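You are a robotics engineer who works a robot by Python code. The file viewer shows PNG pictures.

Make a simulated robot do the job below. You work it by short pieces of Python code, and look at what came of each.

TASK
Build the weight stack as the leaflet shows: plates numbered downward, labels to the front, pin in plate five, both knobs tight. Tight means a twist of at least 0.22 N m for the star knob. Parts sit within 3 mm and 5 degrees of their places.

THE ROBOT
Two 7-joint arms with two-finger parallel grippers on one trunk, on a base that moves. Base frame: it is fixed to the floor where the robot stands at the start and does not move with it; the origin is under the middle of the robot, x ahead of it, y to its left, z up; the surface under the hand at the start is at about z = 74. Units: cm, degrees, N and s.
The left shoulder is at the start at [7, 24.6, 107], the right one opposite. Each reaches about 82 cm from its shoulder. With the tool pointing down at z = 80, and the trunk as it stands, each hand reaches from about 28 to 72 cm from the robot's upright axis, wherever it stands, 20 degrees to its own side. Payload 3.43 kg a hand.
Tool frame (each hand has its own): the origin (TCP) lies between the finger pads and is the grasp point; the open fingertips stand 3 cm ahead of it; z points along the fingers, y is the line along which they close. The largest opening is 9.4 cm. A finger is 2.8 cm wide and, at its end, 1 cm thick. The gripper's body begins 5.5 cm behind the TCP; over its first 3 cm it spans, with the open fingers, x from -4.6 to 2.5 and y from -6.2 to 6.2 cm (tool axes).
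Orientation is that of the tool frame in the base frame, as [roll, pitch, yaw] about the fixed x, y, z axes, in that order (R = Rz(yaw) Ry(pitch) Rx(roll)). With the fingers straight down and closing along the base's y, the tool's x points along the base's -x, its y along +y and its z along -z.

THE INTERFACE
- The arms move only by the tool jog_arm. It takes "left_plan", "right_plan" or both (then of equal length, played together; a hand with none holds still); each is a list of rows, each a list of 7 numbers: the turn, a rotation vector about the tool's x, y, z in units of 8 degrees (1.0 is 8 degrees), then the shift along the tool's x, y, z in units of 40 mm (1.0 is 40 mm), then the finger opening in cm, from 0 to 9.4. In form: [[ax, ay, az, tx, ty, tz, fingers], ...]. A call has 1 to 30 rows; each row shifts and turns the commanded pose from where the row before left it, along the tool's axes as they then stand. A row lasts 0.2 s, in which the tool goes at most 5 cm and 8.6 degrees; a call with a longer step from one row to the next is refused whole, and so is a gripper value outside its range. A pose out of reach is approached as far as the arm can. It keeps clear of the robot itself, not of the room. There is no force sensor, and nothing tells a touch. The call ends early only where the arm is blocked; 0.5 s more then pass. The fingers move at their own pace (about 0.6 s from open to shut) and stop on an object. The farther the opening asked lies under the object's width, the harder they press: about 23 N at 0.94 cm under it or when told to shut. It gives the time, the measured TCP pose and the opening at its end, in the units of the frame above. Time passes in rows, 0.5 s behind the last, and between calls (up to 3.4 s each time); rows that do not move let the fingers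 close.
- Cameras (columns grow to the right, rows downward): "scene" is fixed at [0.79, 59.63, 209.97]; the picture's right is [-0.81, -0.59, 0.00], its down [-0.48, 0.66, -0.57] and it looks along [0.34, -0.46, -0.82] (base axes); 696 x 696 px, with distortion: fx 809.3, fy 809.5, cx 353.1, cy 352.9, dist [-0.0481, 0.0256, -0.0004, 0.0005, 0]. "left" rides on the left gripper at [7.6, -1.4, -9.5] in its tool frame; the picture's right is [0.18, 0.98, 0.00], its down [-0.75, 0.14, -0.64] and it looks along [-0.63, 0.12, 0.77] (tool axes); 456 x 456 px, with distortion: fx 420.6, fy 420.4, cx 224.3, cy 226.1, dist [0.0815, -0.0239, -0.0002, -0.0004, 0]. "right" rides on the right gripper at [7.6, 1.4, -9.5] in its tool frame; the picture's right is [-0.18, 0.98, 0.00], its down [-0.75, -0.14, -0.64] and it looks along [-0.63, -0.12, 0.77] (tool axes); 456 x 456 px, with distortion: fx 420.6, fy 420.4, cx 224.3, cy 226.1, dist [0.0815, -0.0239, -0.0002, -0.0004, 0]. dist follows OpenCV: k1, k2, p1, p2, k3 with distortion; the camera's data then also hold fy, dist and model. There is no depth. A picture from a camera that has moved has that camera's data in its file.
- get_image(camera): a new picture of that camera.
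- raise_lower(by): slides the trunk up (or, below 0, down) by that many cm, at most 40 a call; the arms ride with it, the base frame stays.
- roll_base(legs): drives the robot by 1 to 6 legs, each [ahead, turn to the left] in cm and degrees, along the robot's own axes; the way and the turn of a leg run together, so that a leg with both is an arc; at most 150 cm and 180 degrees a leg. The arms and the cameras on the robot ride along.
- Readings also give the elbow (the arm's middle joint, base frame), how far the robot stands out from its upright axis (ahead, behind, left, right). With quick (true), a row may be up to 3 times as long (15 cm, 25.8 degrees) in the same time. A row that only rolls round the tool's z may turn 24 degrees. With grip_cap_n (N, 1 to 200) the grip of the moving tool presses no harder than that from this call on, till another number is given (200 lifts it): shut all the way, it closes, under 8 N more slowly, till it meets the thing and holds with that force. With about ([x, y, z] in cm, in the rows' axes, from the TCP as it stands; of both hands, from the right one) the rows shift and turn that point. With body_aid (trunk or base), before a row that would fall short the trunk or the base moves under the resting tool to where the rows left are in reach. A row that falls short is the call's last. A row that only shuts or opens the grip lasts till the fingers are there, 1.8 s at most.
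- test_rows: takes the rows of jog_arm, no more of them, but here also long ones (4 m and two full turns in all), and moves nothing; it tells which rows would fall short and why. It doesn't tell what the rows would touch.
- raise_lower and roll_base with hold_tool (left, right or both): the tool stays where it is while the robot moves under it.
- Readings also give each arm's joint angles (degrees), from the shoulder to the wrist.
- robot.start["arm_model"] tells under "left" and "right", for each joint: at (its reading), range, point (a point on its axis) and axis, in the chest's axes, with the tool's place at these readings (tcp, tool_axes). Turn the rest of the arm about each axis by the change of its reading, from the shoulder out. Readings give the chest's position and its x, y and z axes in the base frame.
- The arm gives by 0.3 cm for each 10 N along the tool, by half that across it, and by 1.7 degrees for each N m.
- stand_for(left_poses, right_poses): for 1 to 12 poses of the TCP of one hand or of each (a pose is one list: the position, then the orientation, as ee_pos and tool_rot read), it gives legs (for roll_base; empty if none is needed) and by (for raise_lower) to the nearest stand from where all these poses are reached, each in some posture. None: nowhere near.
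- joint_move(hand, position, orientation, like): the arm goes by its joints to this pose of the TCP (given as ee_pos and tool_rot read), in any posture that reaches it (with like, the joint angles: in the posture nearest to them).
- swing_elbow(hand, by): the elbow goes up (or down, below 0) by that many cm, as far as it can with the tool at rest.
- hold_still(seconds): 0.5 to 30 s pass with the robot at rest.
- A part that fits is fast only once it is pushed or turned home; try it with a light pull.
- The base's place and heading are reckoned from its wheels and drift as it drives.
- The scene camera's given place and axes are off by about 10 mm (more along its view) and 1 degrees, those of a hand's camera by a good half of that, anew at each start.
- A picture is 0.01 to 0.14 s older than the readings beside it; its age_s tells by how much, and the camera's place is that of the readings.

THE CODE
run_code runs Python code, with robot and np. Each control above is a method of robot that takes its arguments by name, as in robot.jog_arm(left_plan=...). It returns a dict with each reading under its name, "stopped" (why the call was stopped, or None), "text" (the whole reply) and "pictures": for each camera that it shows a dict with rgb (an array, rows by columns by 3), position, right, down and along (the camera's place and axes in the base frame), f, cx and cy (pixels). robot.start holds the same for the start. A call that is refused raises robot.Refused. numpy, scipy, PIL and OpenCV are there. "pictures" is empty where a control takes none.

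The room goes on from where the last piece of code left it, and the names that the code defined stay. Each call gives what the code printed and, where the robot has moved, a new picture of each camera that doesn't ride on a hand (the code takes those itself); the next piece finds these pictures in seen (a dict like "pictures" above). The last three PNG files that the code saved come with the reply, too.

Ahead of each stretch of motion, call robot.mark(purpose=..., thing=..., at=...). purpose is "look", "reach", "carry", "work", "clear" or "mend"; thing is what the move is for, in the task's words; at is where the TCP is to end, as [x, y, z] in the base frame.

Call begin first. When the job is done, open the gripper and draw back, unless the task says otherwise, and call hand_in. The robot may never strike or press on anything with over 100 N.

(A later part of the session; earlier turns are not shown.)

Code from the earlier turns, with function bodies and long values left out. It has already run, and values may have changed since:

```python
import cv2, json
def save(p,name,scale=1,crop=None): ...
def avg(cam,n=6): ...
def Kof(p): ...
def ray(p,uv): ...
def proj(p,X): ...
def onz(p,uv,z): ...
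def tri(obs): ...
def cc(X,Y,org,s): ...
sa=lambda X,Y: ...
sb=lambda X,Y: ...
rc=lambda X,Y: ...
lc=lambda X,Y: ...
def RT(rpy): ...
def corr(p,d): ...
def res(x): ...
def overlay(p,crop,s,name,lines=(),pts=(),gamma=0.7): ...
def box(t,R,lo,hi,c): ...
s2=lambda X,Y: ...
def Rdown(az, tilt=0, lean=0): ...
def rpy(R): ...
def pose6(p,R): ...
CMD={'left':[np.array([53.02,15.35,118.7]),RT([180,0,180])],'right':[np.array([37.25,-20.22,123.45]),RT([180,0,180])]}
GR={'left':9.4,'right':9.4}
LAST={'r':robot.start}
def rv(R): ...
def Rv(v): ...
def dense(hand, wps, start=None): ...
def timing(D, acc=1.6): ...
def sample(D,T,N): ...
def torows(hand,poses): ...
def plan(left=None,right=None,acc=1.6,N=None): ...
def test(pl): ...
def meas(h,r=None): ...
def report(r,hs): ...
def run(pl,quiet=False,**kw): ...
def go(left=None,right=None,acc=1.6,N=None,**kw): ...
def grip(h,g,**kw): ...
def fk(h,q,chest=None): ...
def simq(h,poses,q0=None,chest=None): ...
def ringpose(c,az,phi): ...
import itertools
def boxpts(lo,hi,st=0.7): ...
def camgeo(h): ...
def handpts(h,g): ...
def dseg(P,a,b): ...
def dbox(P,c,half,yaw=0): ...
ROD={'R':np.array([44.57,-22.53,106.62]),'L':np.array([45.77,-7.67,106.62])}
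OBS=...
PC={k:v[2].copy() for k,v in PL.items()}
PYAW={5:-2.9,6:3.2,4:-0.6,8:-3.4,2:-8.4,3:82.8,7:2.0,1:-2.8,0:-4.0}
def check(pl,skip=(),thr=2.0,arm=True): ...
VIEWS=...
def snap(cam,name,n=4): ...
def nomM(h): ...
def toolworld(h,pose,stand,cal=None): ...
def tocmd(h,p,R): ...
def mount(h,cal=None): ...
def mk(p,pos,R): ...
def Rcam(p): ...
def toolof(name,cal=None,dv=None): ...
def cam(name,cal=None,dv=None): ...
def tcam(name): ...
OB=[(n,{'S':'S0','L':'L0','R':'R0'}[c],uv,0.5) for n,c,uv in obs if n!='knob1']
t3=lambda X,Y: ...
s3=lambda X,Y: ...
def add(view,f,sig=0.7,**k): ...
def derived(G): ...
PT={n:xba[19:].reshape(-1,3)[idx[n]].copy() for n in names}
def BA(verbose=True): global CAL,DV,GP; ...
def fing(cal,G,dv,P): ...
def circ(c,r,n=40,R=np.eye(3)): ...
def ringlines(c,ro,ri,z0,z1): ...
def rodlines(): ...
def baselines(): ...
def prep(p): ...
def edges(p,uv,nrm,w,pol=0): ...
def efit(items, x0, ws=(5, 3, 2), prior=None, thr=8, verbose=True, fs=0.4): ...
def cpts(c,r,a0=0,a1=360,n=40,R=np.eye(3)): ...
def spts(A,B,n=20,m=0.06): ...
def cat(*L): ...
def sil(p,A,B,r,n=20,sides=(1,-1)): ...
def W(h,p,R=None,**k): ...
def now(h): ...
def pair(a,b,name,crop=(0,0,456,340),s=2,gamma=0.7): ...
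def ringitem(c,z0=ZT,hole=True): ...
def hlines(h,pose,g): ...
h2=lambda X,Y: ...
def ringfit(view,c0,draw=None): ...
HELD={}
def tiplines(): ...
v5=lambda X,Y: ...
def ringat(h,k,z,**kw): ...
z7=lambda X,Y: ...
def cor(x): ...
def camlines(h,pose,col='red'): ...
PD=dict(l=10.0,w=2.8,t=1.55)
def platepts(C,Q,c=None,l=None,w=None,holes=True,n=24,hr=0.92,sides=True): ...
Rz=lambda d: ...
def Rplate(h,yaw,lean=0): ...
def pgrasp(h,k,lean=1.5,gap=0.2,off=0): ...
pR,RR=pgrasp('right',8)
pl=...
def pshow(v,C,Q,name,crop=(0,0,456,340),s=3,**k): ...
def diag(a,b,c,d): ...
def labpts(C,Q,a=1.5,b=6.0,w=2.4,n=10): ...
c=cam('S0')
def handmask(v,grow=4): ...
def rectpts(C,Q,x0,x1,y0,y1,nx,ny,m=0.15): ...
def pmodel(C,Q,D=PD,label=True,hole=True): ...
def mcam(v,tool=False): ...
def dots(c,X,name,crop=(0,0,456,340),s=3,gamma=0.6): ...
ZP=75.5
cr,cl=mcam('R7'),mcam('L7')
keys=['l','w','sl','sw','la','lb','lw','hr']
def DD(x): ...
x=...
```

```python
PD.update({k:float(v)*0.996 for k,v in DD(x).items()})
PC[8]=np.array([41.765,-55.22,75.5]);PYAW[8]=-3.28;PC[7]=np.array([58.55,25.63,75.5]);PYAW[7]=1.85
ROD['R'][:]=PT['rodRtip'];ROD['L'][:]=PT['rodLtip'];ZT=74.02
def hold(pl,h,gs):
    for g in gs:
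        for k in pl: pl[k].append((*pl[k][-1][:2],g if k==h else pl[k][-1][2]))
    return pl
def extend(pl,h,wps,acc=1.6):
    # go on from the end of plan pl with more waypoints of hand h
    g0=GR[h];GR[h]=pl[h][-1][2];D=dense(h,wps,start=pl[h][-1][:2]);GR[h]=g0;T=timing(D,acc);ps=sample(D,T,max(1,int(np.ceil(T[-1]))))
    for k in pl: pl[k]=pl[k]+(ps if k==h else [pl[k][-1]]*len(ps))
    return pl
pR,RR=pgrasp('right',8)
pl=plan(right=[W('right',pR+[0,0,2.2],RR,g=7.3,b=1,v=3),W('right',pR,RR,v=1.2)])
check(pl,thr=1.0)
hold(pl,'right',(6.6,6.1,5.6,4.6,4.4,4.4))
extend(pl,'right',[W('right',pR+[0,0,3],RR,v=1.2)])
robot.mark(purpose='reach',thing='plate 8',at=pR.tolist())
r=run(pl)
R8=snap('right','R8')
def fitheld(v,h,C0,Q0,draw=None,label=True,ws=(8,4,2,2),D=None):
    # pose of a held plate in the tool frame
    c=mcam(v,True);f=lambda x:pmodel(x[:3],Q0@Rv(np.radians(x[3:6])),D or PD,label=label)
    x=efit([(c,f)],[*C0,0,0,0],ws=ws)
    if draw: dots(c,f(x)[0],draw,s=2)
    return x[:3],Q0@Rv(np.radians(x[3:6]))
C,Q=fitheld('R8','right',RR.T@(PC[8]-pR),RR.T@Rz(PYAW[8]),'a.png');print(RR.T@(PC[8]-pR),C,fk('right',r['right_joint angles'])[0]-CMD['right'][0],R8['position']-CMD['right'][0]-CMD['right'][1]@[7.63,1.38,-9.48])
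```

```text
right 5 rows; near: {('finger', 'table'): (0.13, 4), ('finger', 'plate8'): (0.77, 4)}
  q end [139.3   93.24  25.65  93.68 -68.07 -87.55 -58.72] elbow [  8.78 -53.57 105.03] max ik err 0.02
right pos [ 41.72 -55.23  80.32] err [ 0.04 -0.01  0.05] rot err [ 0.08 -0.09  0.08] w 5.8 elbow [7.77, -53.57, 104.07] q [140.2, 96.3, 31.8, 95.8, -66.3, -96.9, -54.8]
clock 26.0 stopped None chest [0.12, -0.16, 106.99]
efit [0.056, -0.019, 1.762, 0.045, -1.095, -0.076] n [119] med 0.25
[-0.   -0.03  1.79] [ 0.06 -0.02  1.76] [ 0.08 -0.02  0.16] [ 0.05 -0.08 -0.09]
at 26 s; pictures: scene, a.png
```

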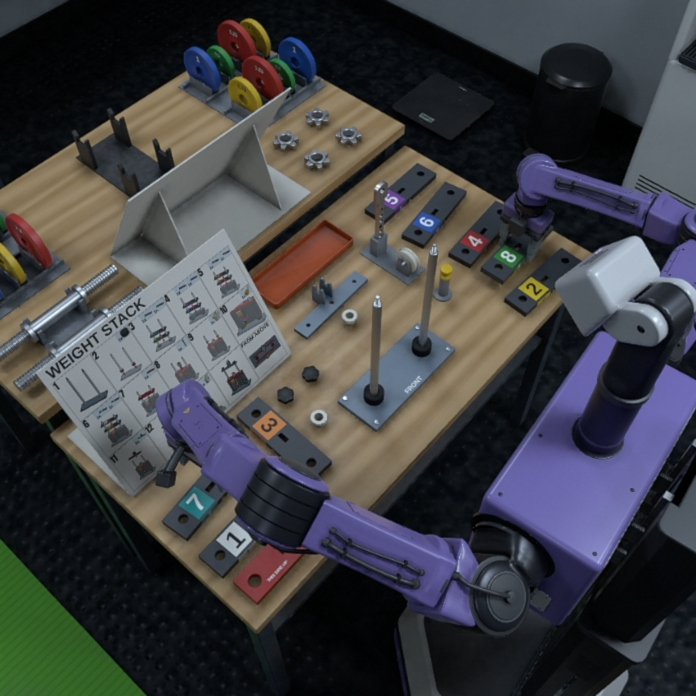

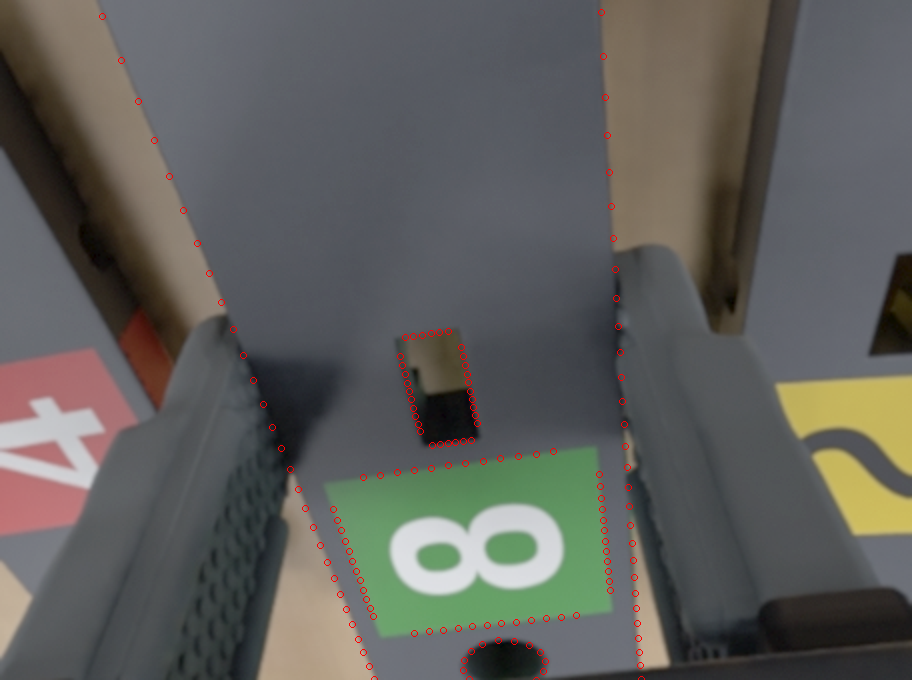

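```python
HELD['right']=(C,Q)
def stackframe():
    c=(ROD['R']+ROD['L'])/2;d=ROD['L']-ROD['R'];return c[:2],np.degrees(np.arctan2(-d[0],d[1]))
def plateat(h,ztop,tilt=0,dx=0,dy=0,dyaw=0,**kw):
    # tilt>0 leans the hand toward the robot, about the plate's mid-plane
    c,yaw=stackframe();Qw=Rz(yaw+dyaw)@Rv([0,-np.radians(tilt),0]);Cw=np.array([*c,ztop-0.75])+Rz(yaw)@[dx,dy,0]+0.75*Qw[:,2]
    C,Q=HELD[h];R=Qw@Q.T;return W(h,Cw-R@C,R,**kw)
def heldclear(pl,h,skip=()):
    C,Q=HELD[h];B=boxpts((-2.9,-10,-1.5),(2.9,10,0),1.0)@Q.T+C;best={}
    for i,(p,R,g) in enumerate(pl[h]):
        for k,f in OBS.items():
            if k in skip: continue
            d=f(B@R.T+p).min()
            if d<best.get(k,(2.5,0))[0]: best[k]=(round(float(d),2),i)
    print('held part near:',best)
OBS.pop('plate8',None)
p0=now('right')[0]
top=plateat('right',109.0)
pl=plan(right=[W('right',p0+[0,3,12],b=8,v=3.6),plateat('right',111.5,dy=-21,dx=-3,b=8,v=3.6),plateat('right',110.2,dy=-3,b=2,v=3.2),plateat('right',109.0,v=2)],acc=1.0)
heldclear(pl,'right');check(pl)
pl2={'right':list(pl['right'])}
extend(pl2,'right',[plateat('right',103.5,v=1,b=0.5),plateat('right',99,5,v=1.5,b=0.5),plateat('right',79,5,v=2)])
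check(pl2);o=simq('right',pl2['right']);print(o[len(pl['right'])-1]);test(pl2);
```

```text
held part near: {'rodR': (0.88, 20), 'rodL': (0.87, 20)}
right 21 rows; near: {}
  q end [ 139.54   37.8    67.23   98.45  -12.81 -116.58    8.19] elbow [ 23.91 -40.37 124.94] max ik err 0.01
right 41 rows; near: {('cam', 'rodR'): (0.55, 40), ('fore', 'rodR'): (0.08, 40), ('wrist', 'rodR'): (1.88, 37), ('wrist', 'rodL'): (1.77, 37)}
  q end [108.25  42.11  57.79 116.15 -70.06 -77.     8.19] elbow [ 29.59 -42.34 112.76] max ik err 0.02
(array([ 139.54,   37.8 ,   67.23,   98.45,  -12.81, -116.58,    8.19]), array([ 23.91, -40.37, 124.94]), np.float64(0.0031400600913044792))
41 rows: every row is in reach
at 26 s; pictures: scene
```

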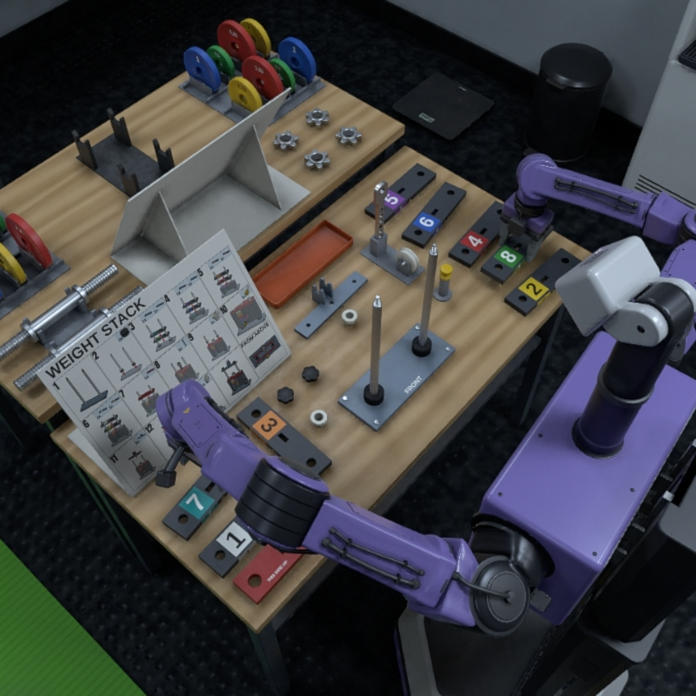

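```python
robot.mark(purpose='carry',thing='plate 8',at=plateat('right',78.9,5)['p'].tolist())
r=run(pl)
R9=snap('right','R9');S9=snap('scene','S9')
C,Q=fitheld('R9','right',*HELD['right'],'a.png');print(C-HELD['right'][0],np.degrees(rv(HELD['right'][1].T@Q)))
def armlines(h,r):
    p,R,pts,axs=fk(h,r[h+'_joint angles'],r['chest position']);w=pts[5];a=axs[4]*np.sign(axs[4]@(pts[4]-w));e=np.cross(a,axs[5]);e/=np.linalg.norm(e);F=np.c_[e,np.cross(a,e),a]
    return [([w,w+22*a],'red')]+[(circ(w+d*a,3.3,R=F),'yellow') for d in(6,12,18)]+[([w-4*axs[5],w+4*axs[5]],'lime')]
c=cam('S9');t,R=toolof('R9');Cw=t+R@C;Qw=R@Q
overlay(c,(340,110,620,330),5,'b.png',armlines('right',r)+camlines('right',(t,R))+[(circ(Cw+Qw@[0,s*7.47,0],0.9),'red') for s in(1,-1)],gamma=0.6)
```

```text
right pos [ 45.28 -14.57 110.64] err [ 0.07  0.18 -0.12] rot err [ 0.02 -0.08 -0.04] w 5.8 elbow [23.56, -40.0, 124.69] q [139.6, 37.7, 67.3, 98.3, -13.0, -116.5, 8.2]
clock 31.4 stopped None chest [0.16, -0.11, 107.09]
efit [0.041, -0.021, 1.782, 0.042, -0.042, -0.008] n [117] med 0.19
[-0.02 -0.    0.02] [ 0.04 -0.04 -0.01]
at 31 s; pictures: scene, a.png, b.png
```

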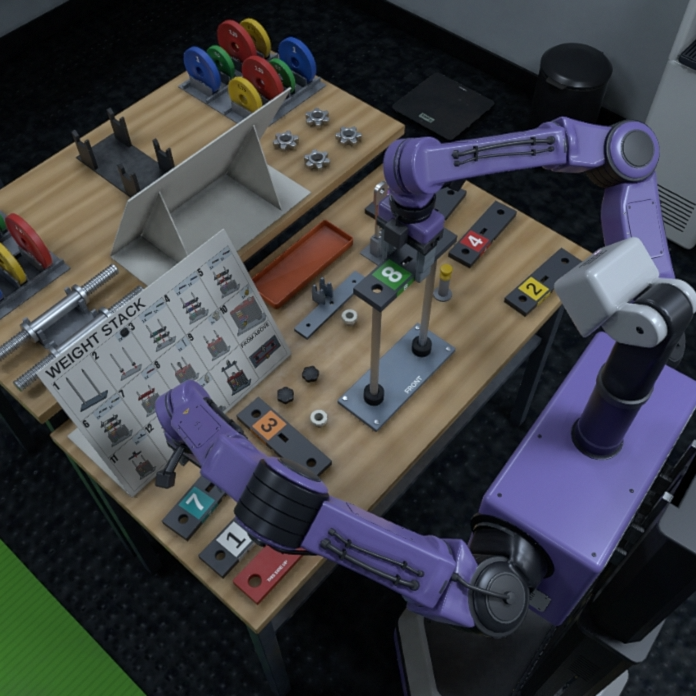

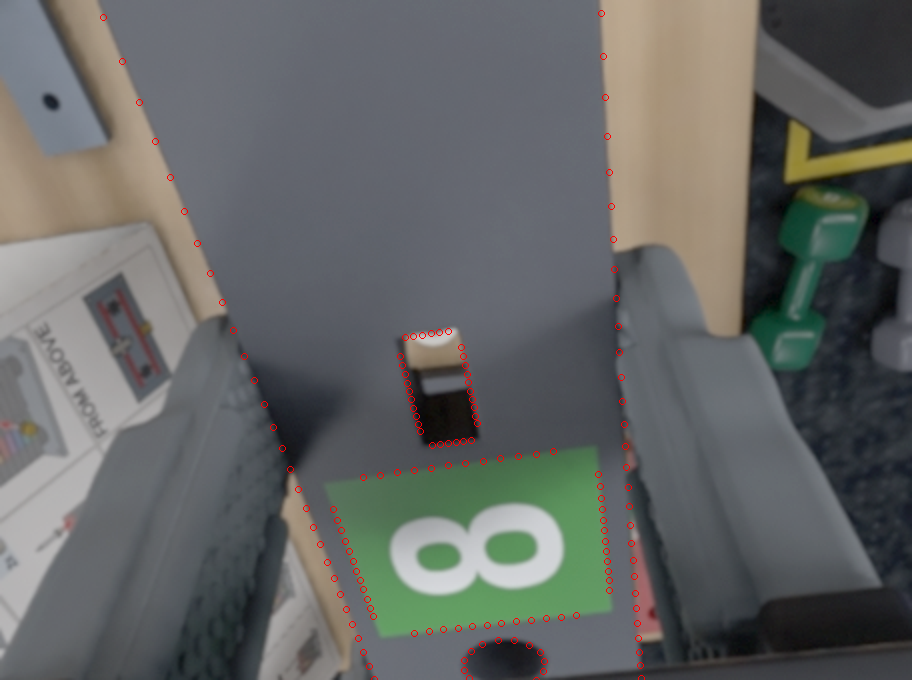

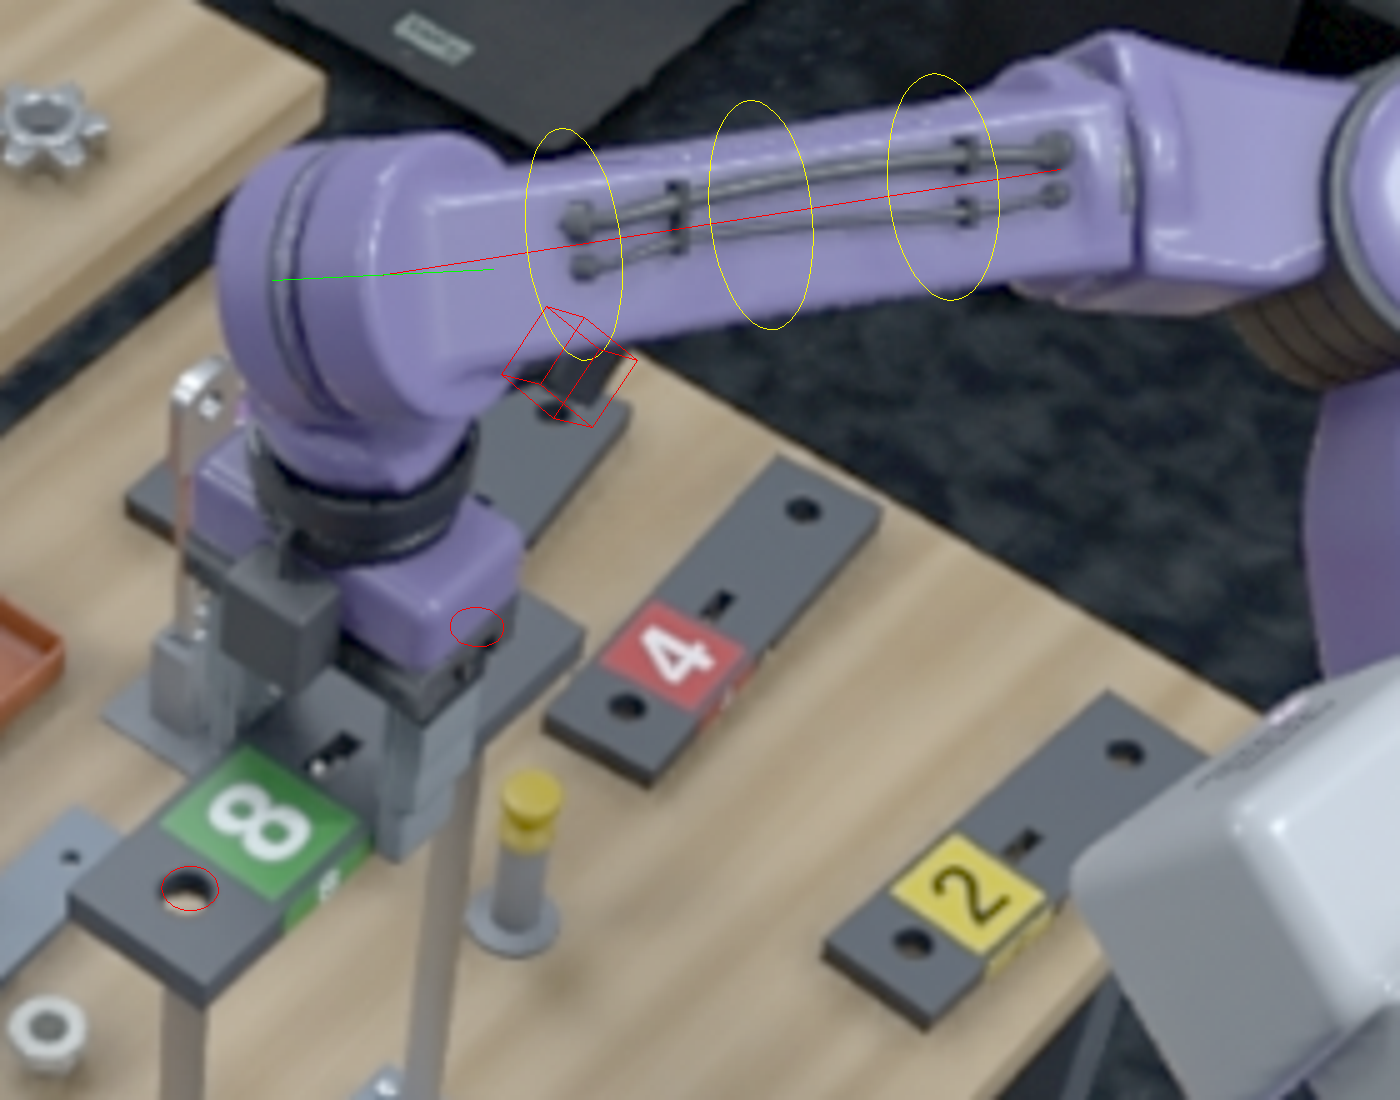

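```python
HELD['right']=(C,Q)
def check(pl,skip=(),thr=2.0,arm=True,q0=None,chest=None):
    for h,ps in pl.items():
        best={};o=simq(h,ps,q0,chest) if arm else None
        for i,(p,R,g) in enumerate(ps):
            parts={k:v@R.T+p for k,v in handpts(h,g).items()}
            if arm:
                pts=fk(h,o[i][0],chest)[2];parts['fore']=np.r_[pts[5]+np.linspace(0,1,24)[:,None]*(pts[4]-pts[5]),pts[4]+np.linspace(0,1,10)[:,None]*(pts[3]-pts[4])]
            for on,f in OBS.items():
                if on in skip: continue
                for k,P in parts.items():
                    d=f(P).min()-(3.2 if k=='fore' else 0)
                    if d<best.get((k,on),(thr,0))[0]: best[(k,on)]=(round(float(d),2),i)
        print(h,len(ps),'rows; near:',best)
        if arm: print('  q end',o[-1][0],'elbow',o[-1][1],'max ik err',round(max(x[2] for x in o),2))
def swingq(h,by,q=None,chest=None):
    q=np.array(q if q is not None else LAST['r'][h+'_joint angles'],float);P,Q,pts,_=fk(h,q,chest);z0=pts[3][2]
    for it in range(400):
        p,R,pts,axs=fk(h,q,chest)
        if (pts[3][2]-z0-by)*np.sign(by)>=0:break
        J=np.r_[np.cross(axs,p-pts).T,20*axs.T];n=np.linalg.svd(J)[2][-1];dz=(np.cross(axs[:3],pts[3]-pts[:3]).T@n[:3])[2]
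        if abs(dz)<0.5:break
        q=q+n*np.sign(dz*by)*1.0;q=simq(h,[(P,Q,0)],q,chest)[0][0]
    return q
pl=plan(right=[plateat('right',107.6,v=1.2,b=0.3),plateat('right',103.5,v=0.9,b=0.5),plateat('right',99,5,v=1.5,b=0.5),plateat('right',79,5,v=2)])
for by in (0,3,5,7):
    q=swingq('right',by) if by else None;print(by,q);check(pl,q0=q,thr=3)
```

```text
0 None
right 20 rows; near: {('body', 'rodL'): (2.08, 18), ('cam', 'rodR'): (0.54, 12), ('wrist', 'rodR'): (1.88, 19), ('wrist', 'rodL'): (1.77, 16), ('fore', 'rodR'): (0.06, 19)}
  q end [108.17  42.2   57.73 116.21 -70.17 -77.     8.18] elbow [ 29.61 -42.33 112.81] max ik err 0.02
3 [ 149.27   33.36   54.99   98.3    -9.62 -108.04   -1.45]
right 20 rows; near: {('body', 'rodL'): (2.08, 18), ('cam', 'rodR'): (0.54, 12), ('wrist', 'rodR'): (1.88, 19), ('wrist', 'rodL'): (1.77, 16), ('fore', 'rodR'): (0.27, 19)}
  q end [120.76  34.05  43.6  116.21 -65.71 -63.19   2.98] elbow [ 29.84 -39.26 118.11] max ik err 0.02
5 [ 155.15   29.32   47.15   98.31   -6.18 -102.88   -8.16]
right 20 rows; near: {('body', 'rodL'): (2.08, 18), ('cam', 'rodR'): (0.54, 12), ('wrist', 'rodR'): (1.88, 19), ('wrist', 'rodL'): (1.77, 16), ('fore', 'rodR'): (0.68, 19)}
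  q end [128.2   26.15  34.84 116.22 -60.45 -52.63  -2.57] elbow [ 29.66 -35.98 121.73] max ik err 0.02
7 [161.06  23.64  38.74  98.31  -1.   -97.67 -16.14]
right 20 rows; near: {('body', 'rodL'): (2.08, 18), ('cam', 'rodR'): (0.54, 12), ('wrist', 'rodR'): (1.88, 19), ('wrist', 'rodL'): (1.77, 16), ('fore', 'rodR'): (1.61, 19)}
  q end [135.14  15.08  26.05 116.22 -49.97 -40.28 -12.85] elbow [ 28.99 -31.01 125.28] max ik err 0.02
at 31 s; pictures: none, as the robot has not moved
```

```python
r=robot.swing_elbow(hand='right',by=8);LAST['r']=r;report(r,['right'])
pl=plan(right=[plateat('right',107.6,v=1.2,b=0.3),plateat('right',103.5,v=0.9,b=0.5),plateat('right',99,5,v=1.5,b=0.5),plateat('right',96.5,5,v=1.5)])
r=run(pl)
R10=snap('right','R10');S10=snap('scene','S10')
C,Q=fitheld('R10','right',*HELD['right'],'a.png');print(C-HELD['right'][0],np.degrees(rv(HELD['right'][1].T@Q)))
c=cam('S10');t,R=toolof('R10')
overlay(c,(340,170,520,350),6,'b.png',camlines('right',(t,R)),gamma=0.6)
pl=plan(right=[plateat('right',79,5,v=2)]);check(pl,thr=3)
```

```text
right pos [ 45.39 -14.64 110.77] err [0.18 0.11 0.01] rot err [0.13 0.01 0.06] w 5.8 elbow [17.65, -33.85, 132.43] q [162.1, 22.2, 36.9, 98.2, 0.6, -96.6, -18.3]
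clock 32.6 stopped None chest [0.09, -0.04, 106.95]
right pos [ 45.09 -14.74  98.2 ] err [ 0.1   0.   -0.06] rot err [-0.    0.28  0.06] w 5.8 elbow [20.63, -35.86, 130.02] q [154.5, 25.9, 35.2, 114.4, -24.9, -70.9, -16.5]
clock 35.4 stopped None chest [0.14, -0.01, 107.0]
efit [0.057, -0.019, 1.781, 0.003, 0.009, -0.006] n [116] med 0.17
[ 0.02  0.   -0.  ] [ 0.    0.01 -0.01]
right 11 rows; near: {('cam', 'rodR'): (0.54, 2), ('body', 'rodL'): (2.08, 9), ('wrist', 'rodR'): (1.88, 10), ('wrist', 'rodL'): (1.77, 6), ('fore', 'rodR'): (1.53, 10)}
  q end [134.77  16.3   26.69 116.27 -51.04 -41.44 -11.91] elbow [ 28.98 -31.48 124.97] max ik err 0.01
at 35 s; pictures: scene, a.png, b.png
```

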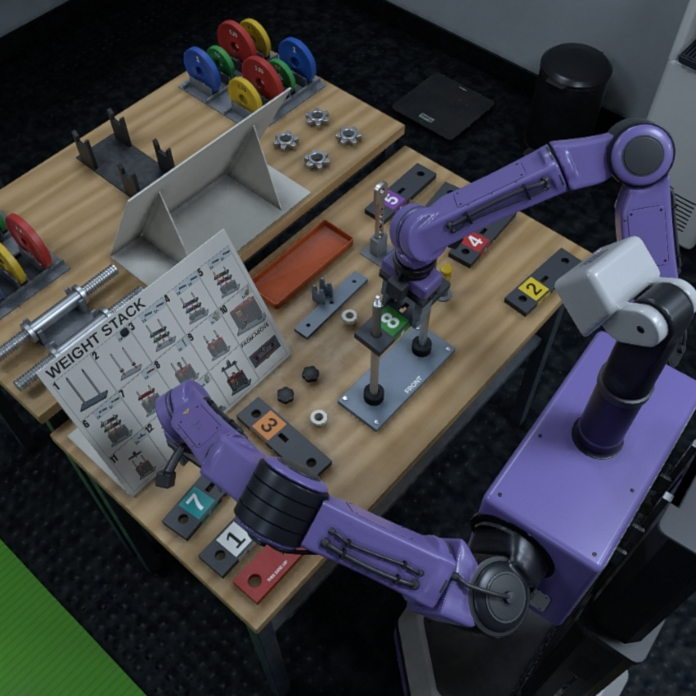

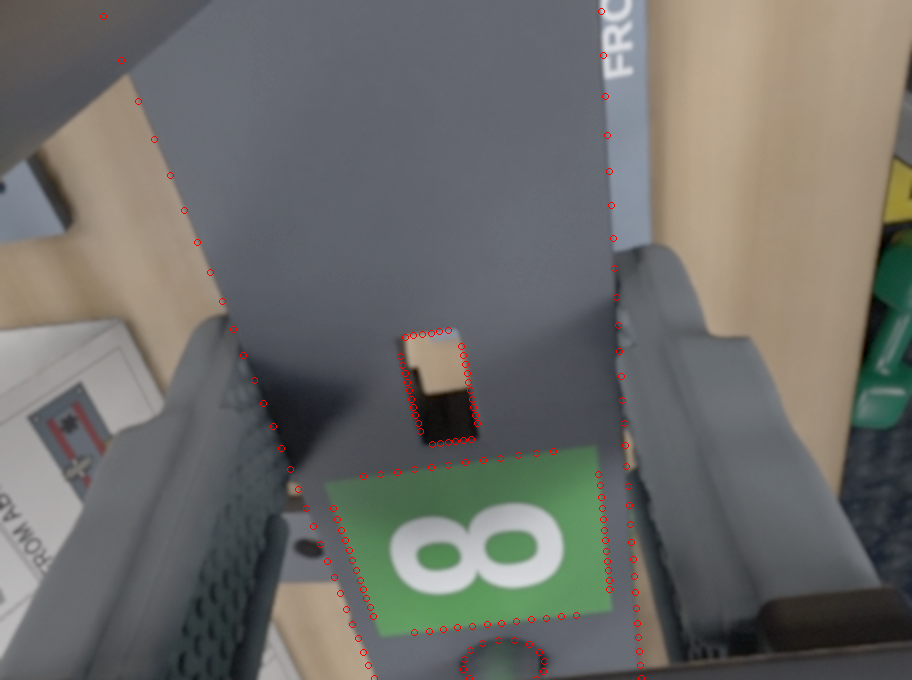

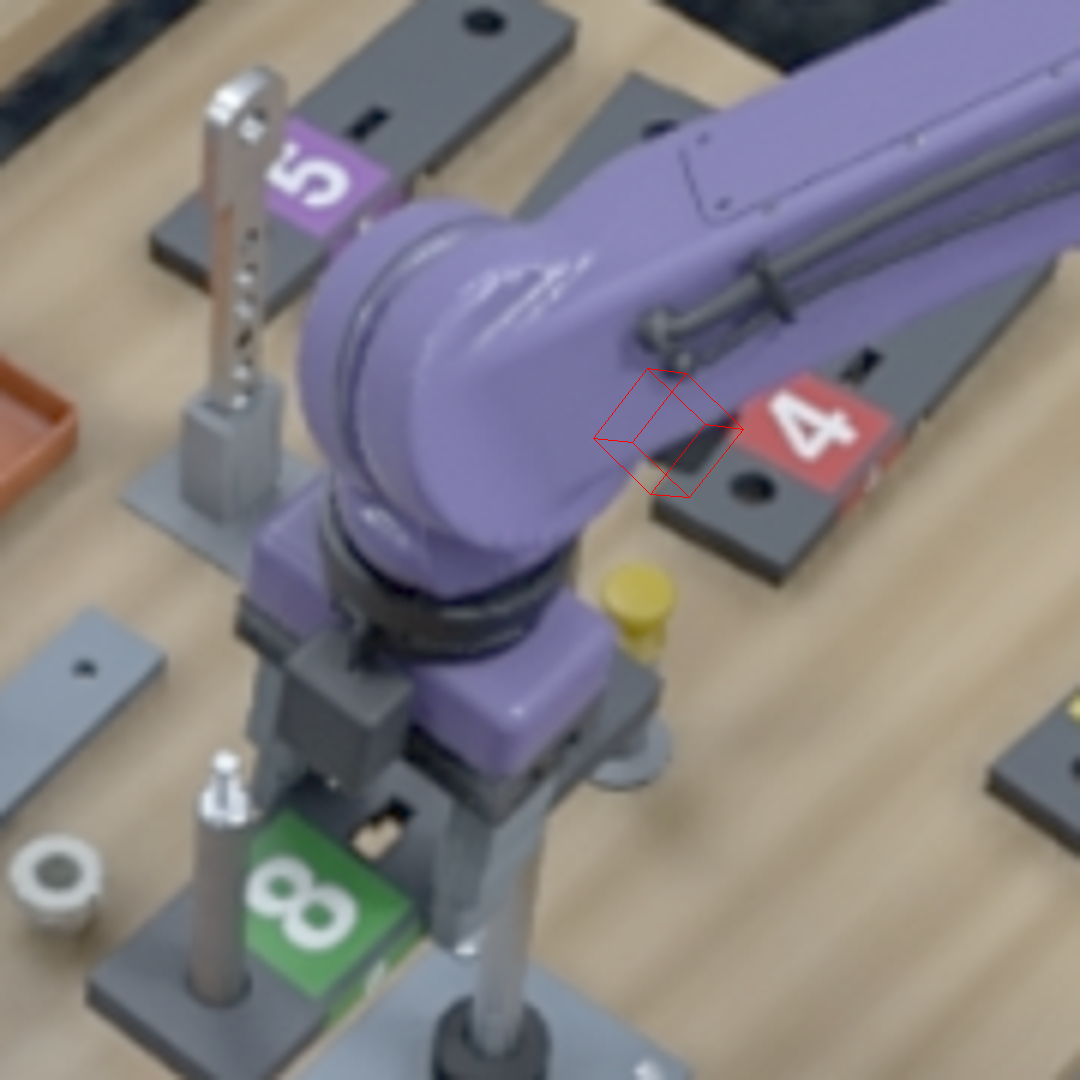

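```python
pl=plan(right=[plateat('right',92,5,v=1.0,b=0.5),plateat('right',81,5,v=2.0,b=0.5),plateat('right',79.05,5,v=0.8)])
r=run(pl)
R11=snap('right','R11');S11=snap('scene','S11')
C,Q=fitheld('R11','right',*HELD['right'],'a.png');print(C-HELD['right'][0],np.degrees(rv(HELD['right'][1].T@Q)))
c=cam('S11');t,R=toolof('R11')
overlay(c,(330,230,520,440),5,'b.png',camlines('right',(t,R)),gamma=0.6)
print('dumbbells',onz(cam('R9'),h2(810,280),3),onz(cam('R9'),h2(905,290),3),'tape',onz(cam('R9'),h2(790,180),0),'base corner',onz(cam('R9'),h2(860,138),5),onz(cam('R9'),h2(760,70),5))
```

```text
right pos [ 44.94 -14.72  81.1 ] err [-0.06  0.02  0.29] rot err [ 0.09  0.17 -0.04] w 5.82 elbow [28.85, -31.44, 125.06] q [135.2, 16.0, 26.6, 115.9, -49.3, -41.6, -13.3]
clock 38.4 stopped None chest [0.12, -0.1, 107.01]
efit [0.051, -0.024, 1.802, 0.237, 0.176, -0.0] n [115] med 0.23
[ 0.01 -0.    0.02] [ 0.24  0.18 -0.  ]
dumbbells [ 7.41 52.93  3.  ] [-6.2  58.53  3.  ] tape [ 9.39 37.55  0.  ] base corner [ 2.02 31.7   5.  ] [14.4  19.38  5.  ]
at 38 s; pictures: scene, a.png, b.png
```

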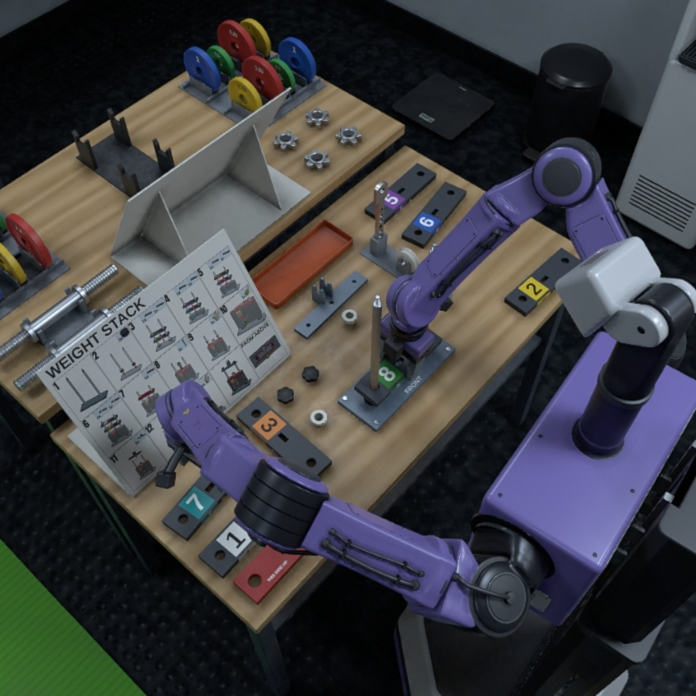

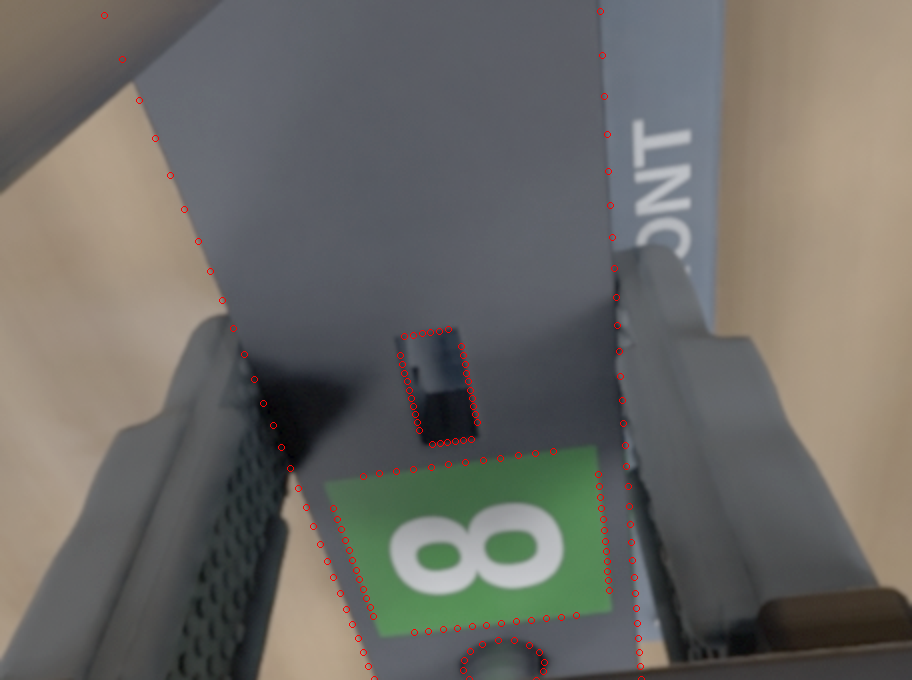

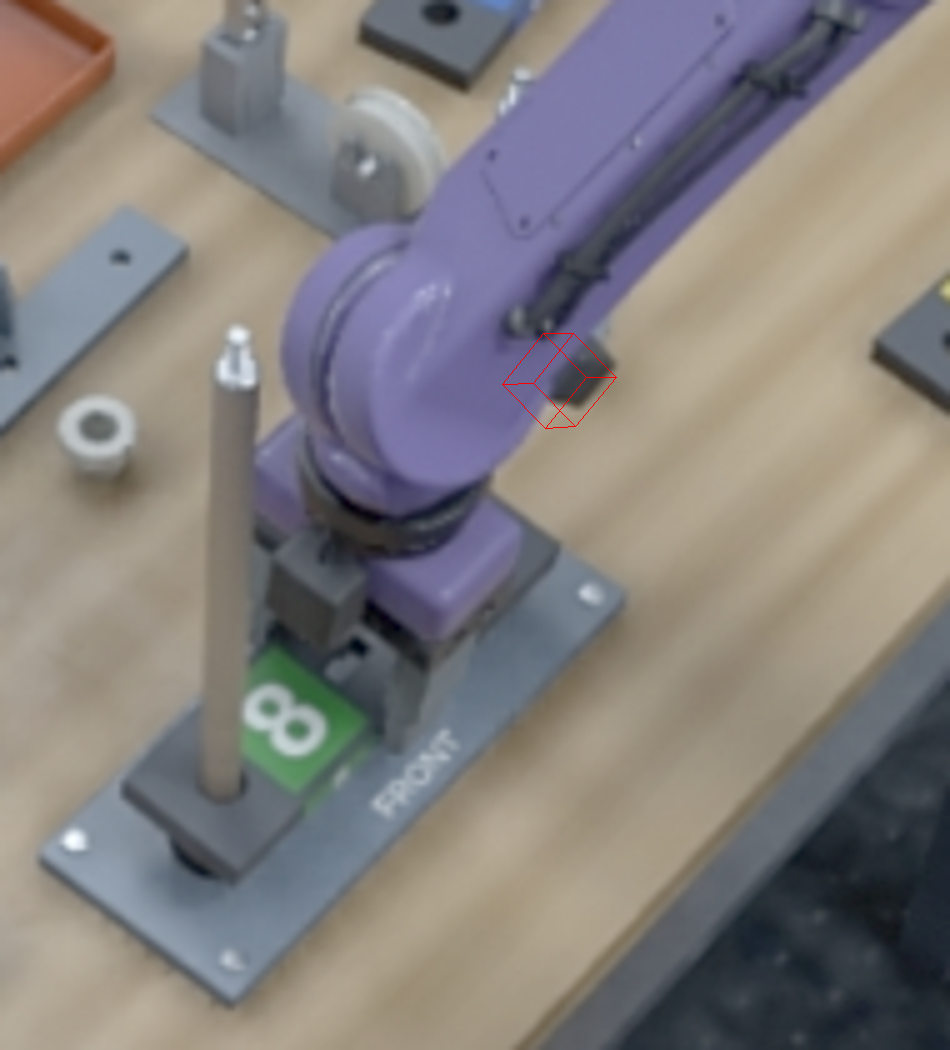

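```python
print(fk('right',LAST['r']['right_joint angles'])[0]-CMD['right'][0])
def solo(h,segs,acc=1.6):
    # segs: lists of waypoints, or tuples of openings held in place
    ps=[];g0=GR[h];cur=(CMD[h][0],CMD[h][1],g0)
    for s in segs:
        if isinstance(s,tuple): new=[(cur[0],cur[1],g) for g in s]
        else:
            GR[h]=cur[2];D=dense(h,s,start=cur[:2]);T=timing(D,acc);new=sample(D,T,max(1,int(np.ceil(T[-1]))))
        ps+=new;cur=ps[-1]
    GR[h]=g0;return ps
def both(**k):
    n=max(len(v) for v in k.values());return {h:v+[v[-1]]*(n-len(v)) for h,v in k.items()}
def backout(h,then):
    p,R=now(h);c,yaw=stackframe();f=Rz(yaw)@[-1,0,0]
    return [(7.6,7.6),[W(h,p+[0,0,3.2]+0.35*f,R,v=2.2,b=1.0),W(h,p+[0,0,5.5]+11*f,R,v=3,b=3)]+then]
def pickplate(h,k,g=7.3,lift=3,lean=1.5):
    p,R=pgrasp(h,k,lean)
    return [[W(h,p+[0,0,2.2],R,g=g,b=1,v=3),W(h,p,R,v=1.2)],(6.6,6.1,5.6,4.6,4.4,4.4),[W(h,p+[0,0,lift],R,v=1.2)]],p,R
segs,pL,RL=pickplate('left',7)
Rw=Rplate('right',0)
pl=both(right=solo('right',backout('right',[W('right',[36,-33,92],Rw,b=5),W('right',[44,-47,97],Rw)])),left=solo('left',segs))
check(pl,thr=1.8)
robot.mark(purpose='reach',thing='plate 7 (right hand clears plate 8)',at=pL.tolist())
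test(pl);
```

```text
[ 0.12 -0.01  0.26]
right 18 rows; near: {('cam', 'rodR'): (0.54, 0), ('fore', 'rodR'): (1.59, 0), ('wrist', 'rodL'): (1.77, 0)}
  q end [ 165.58   80.75   22.76  102.04  -39.6  -118.18  -34.56] elbow [ 11.19 -53.11 111.94] max ik err 0.01
left 18 rows; near: {('finger', 'plate7'): (-0.67, 11), ('finger', 'table'): (0.19, 4)}
  q end [121.47  20.48  21.03  80.7  -24.1  -56.86 -51.42] elbow [ 32.    33.66 119.02] max ik err 0.02
18 rows: every row is in reach
at 38 s; pictures: scene
```

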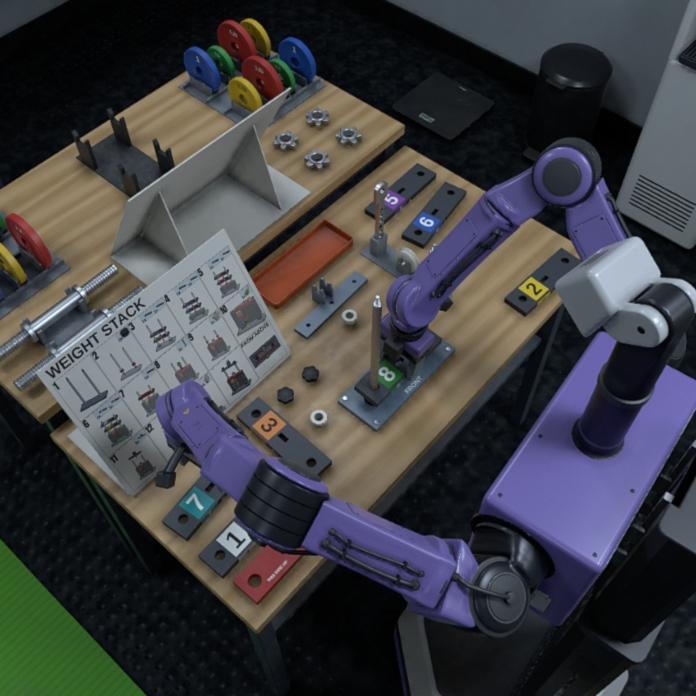

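```python
r=run(pl)
L12=snap('left','L12');R12=snap('right','R12');S12=snap('scene','S12')
C,Q=fitheld('L12','left',RL.T@(PC[7]-pL),RL.T@Rz(PYAW[7]),'a.png');print(RL.T@(PC[7]-pL),C);HELD['left']=(C,Q);OBS.pop('plate7',None)
c,yaw=stackframe();cr=mcam('R12');cs=cam('S12')
x=efit([(cs,lambda x:pmodel(np.array([*c,x[0]]),Rz(yaw),hole=False))],[79.0],ws=(3,2))
x=efit([(cr,lambda x:pmodel(np.array([*c,x[0]]),Rz(yaw),hole=False))],[79.0],ws=(5,2))
dots(cr,pmodel(np.array([*c,x[0]]),Rz(yaw))[0],'b.png')
```

```text
right pos [ 43.81 -47.15  96.89] err [-0.18 -0.14 -0.09] rot err [-0.02  0.02  0.  ] w 7.55 elbow [11.22, -53.25, 109.97] q [154.6, 83.8, 36.6, 101.8, -39.0, -123.6, -31.3]
left pos [58.49 25.48 80.3 ] err [ 0.   -0.19 -0.03] rot err [-0.34  0.19 -0.15] w 5.81 elbow [31.68, 33.84, 118.69] q [122.0, 20.9, 21.6, 81.0, -24.0, -57.7, -51.1]
clock 43.7 stopped None chest [0.07, 0.04, 106.51]
efit [-0.011, 0.026, 1.925, 0.439, -0.822, -0.039] n [95] med 0.19
[-0.    0.03  1.79] [-0.01  0.03  1.93]
efit [79.311] n [156] med 0.26
efit [79.407] n [33] med 1.42
at 44 s; pictures: scene, a.png, b.png
```

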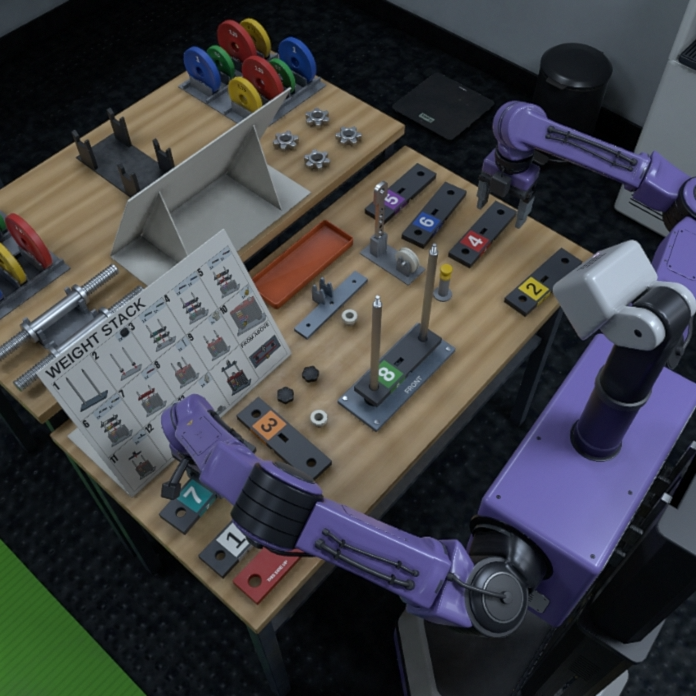

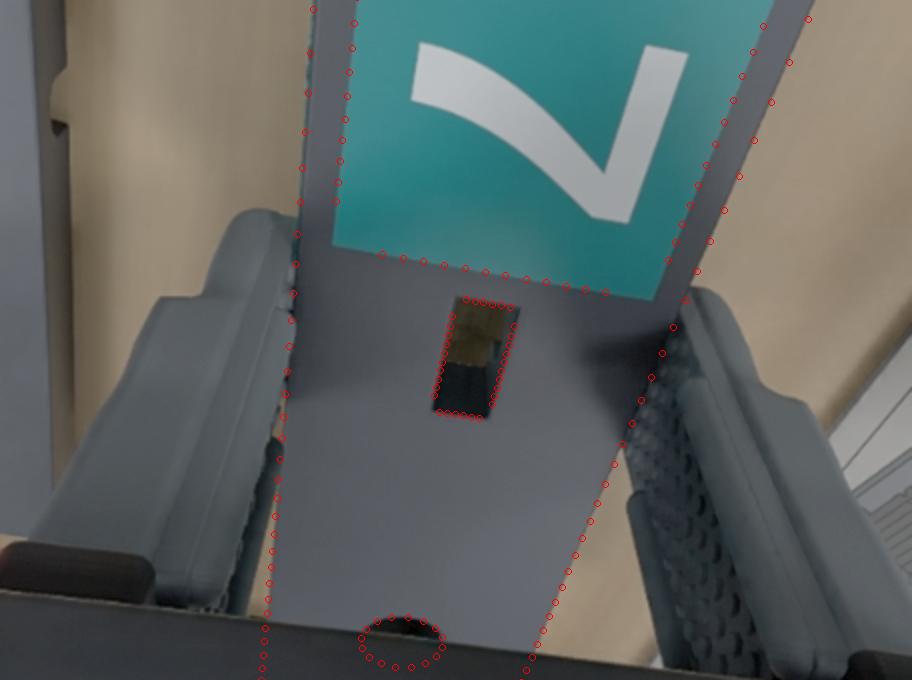

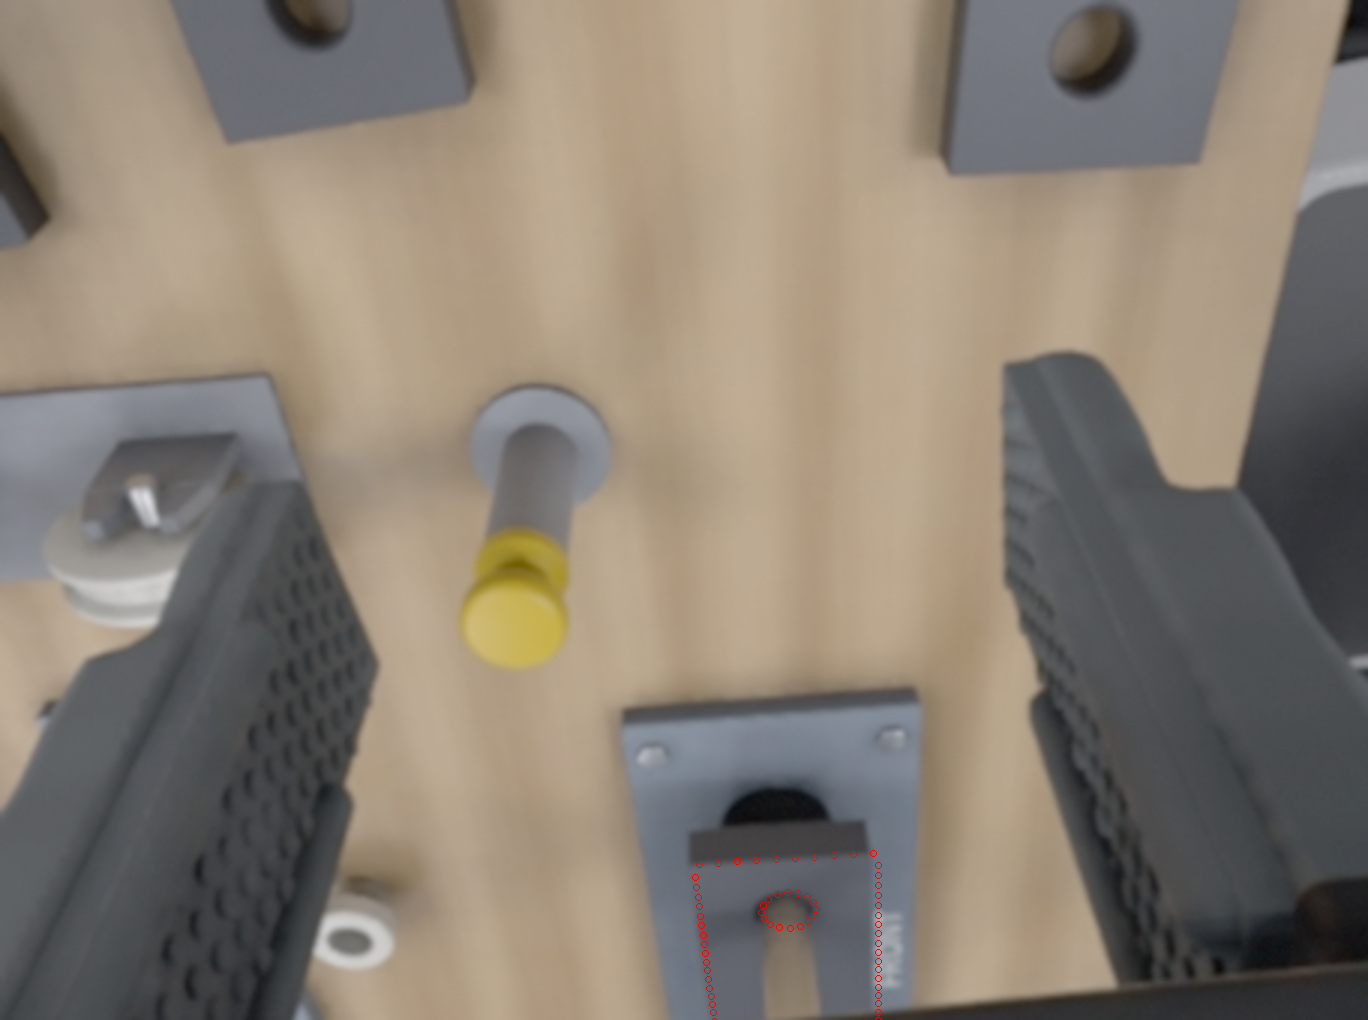

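```python
add('R12',t3,0.7,baseBR=(623,725),baseFR=(920,704),baseBRb=(624,710),baseFRb=(915,689),screwBR=(651,756),screwFR=(891,739),bushR=(350,941),pintop=(514,624),p4FL=(467,98),p2BL=(952,172),p2hole=(1094,51),p2FL=(1200,162),holderFR=(270,376))
add('S1',s3,0.4,p2hole=(1178,447),p2FL=(1184,487))
add('R6',h2,1.2,screwBR=(981-912,236),screwFR=(1662-912,138),baseFR=(1789-912,43))
add('L6',h2,1.2,screwFL=(206,66))
BA();print(PT['rodRtip'],PT['rodLtip'])
ROD['R'][:]=PT['rodRtip'];ROD['L'][:]=PT['rodLtip']
c,yaw=stackframe();cr=mcam('R12');cs=cam('S12')
def endface(x):
    C=np.array([c[0]+x[2],c[1],x[0]]);Q=Rz(yaw);a=C+Q@[2.9,-10,0];b=C+Q@[-2.9,-10,0];d=np.array([0,0,x[1]])
    return cat(spts(a,b,12),spts(a-d,b-d,12),spts(a,a+Q@[0,8,0],12),spts(b,b+Q@[0,8,0],12))
x=efit([(cr,endface)],[79.3,1.5,0],ws=(3,2),thr=4)
x2=efit([(cs,lambda x:pmodel(np.array([*c,x[0]]),Rz(yaw),hole=False))],[79.0],ws=(3,2))
overlay(cr,(200,220,320,340),8,'a.png',baselines(),[(X,'red') for X in endface(x)[0]],gamma=0.6)
dots(cs,pmodel(np.array([*c,x2[0]]),Rz(yaw),hole=False)[0],'b.png',(330,310,465,440),8)
```

```text
cost 83.4 n 205
scene [-0.85  0.75 -0.18 -0.51  0.01 -0.2 ] +- [0.25 0.31 0.19 0.11 0.09 0.07]
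left [-0.37  0.01  0.2  -0.23  0.07 -0.46] +- [0.04 0.09 0.06 0.08 0.09 0.11]
right [ 0.12 -0.34 -0.09  0.06  0.06 -0.08] +- [0.03 0.08 0.05 0.07 0.07 0.08]
wleft [-0.03 -0.04 -0.01 -0.02  0.02  0.02] +- [0.05 0.05 0.05 0.06 0.06 0.06]
wright [ 0.01  0.02  0.01 -0.04  0.   -0.01] +- [0.04 0.04 0.04 0.04 0.04 0.05]
st1 [-0. -0. -0.] +- [1.5 1.5 1.5]
st2 [-0. -0. -0.] +- [1.5 1.5 1.5]
{'zt': (74.1, 0.09), 'bx': (45.24, 0.04), 'by': (-14.8, 0.05), 'byaw': (-4.8, 0.1), 'bl': (12.38, 0.04), 'bw': (4.9, 0.02), 'bz': (75.05, 0.08), 'sl': (11.24, 0.04), 'sw': (3.99, 0.02), 'sz': (75.37, 0.08), 'rh': (7.5, 0.03), 'rz': (106.53, 0.09), 'pz': (75.48, 0.09), 'fx': (1.36, 0.08), 'fd': (0.1, 0.03), 'fz': (2.99, 0.09)}
dv {'L0': array([-0.01, -0.01,  0.  , -0.03,  0.03,  0.02]), 'L1': array([ 0.01, -0.03,  0.08, -0.08, -0.05, -0.02]), 'L2': array([-0.03,  0.01, -0.07,  0.04,  0.03,  0.03]), 'L4': array([ 0.01, -0.  ,  0.02, -0.  , -0.01,  0.01]), 'L6': array([-0.01,  0.02, -0.03, -0.  , -0.01, -0.  ]), 'L7': array([ 0.01, -0.  , -0.01,  0.01,  0.  , -0.02]), 'R0': array([-0.02, -0.01, -0.  , -0.09,  0.05, -0.04]), 'R1': array([ 0.01, -0.01,  0.  ,  0.  ,  0.01,  0.02]), 'R12': array([-0.06,  0.01, -0.04, -0.07,  0.1 ,  0.04]), 'R4': array([ 0.02,  0.01,  0.02,  0.05, -0.  , -0.01]), 'R6': array([ 0.04, -0.  , -0.03,  0.01, -0.03,  0.01]), 'R7': array([ 0.03,  0.02,  0.05,  0.05, -0.03, -0.01])}
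big [('S0', 'p8BL', array([ 0.38, -1.34])), ('S0', 'p2BL', array([ 0.33, -1.12])), ('R0', 'baseBR', array([ 1.01, -0.21])), ('R0', 'p8FL', array([-0.93,  0.17])), ('R1', 'baseFR', array([-0.4 ,  1.09])), ('L1', 'baseBLb', array([0.82, 1.33])), ('L1', 'pintop', array([-0.44, -1.17])), ('S1', 'baseFL', array([0.32, 1.03])), ('S1', 'p2FL', array([1.09, 0.42])), ('L2', 'p3holeB', array([ 0.14, -0.99])), ('L2', 'pintop', array([ 1.04, -1.1 ])), ('R12', 'baseBRb', array([-0.2 , -0.98])), ('R12', 'baseFRb', array([ 0.12, -1.15])), ('R6', 'baseFR', array([-0.99, -1.04]))]
[ 44.61 -22.27 106.53] [ 45.86  -7.33 106.53]
efit [79.25, 1.526, 0.045] n [45] med 0.13
efit [79.364] n [155] med 0.25
at 44 s; pictures: a.png, b.png
```

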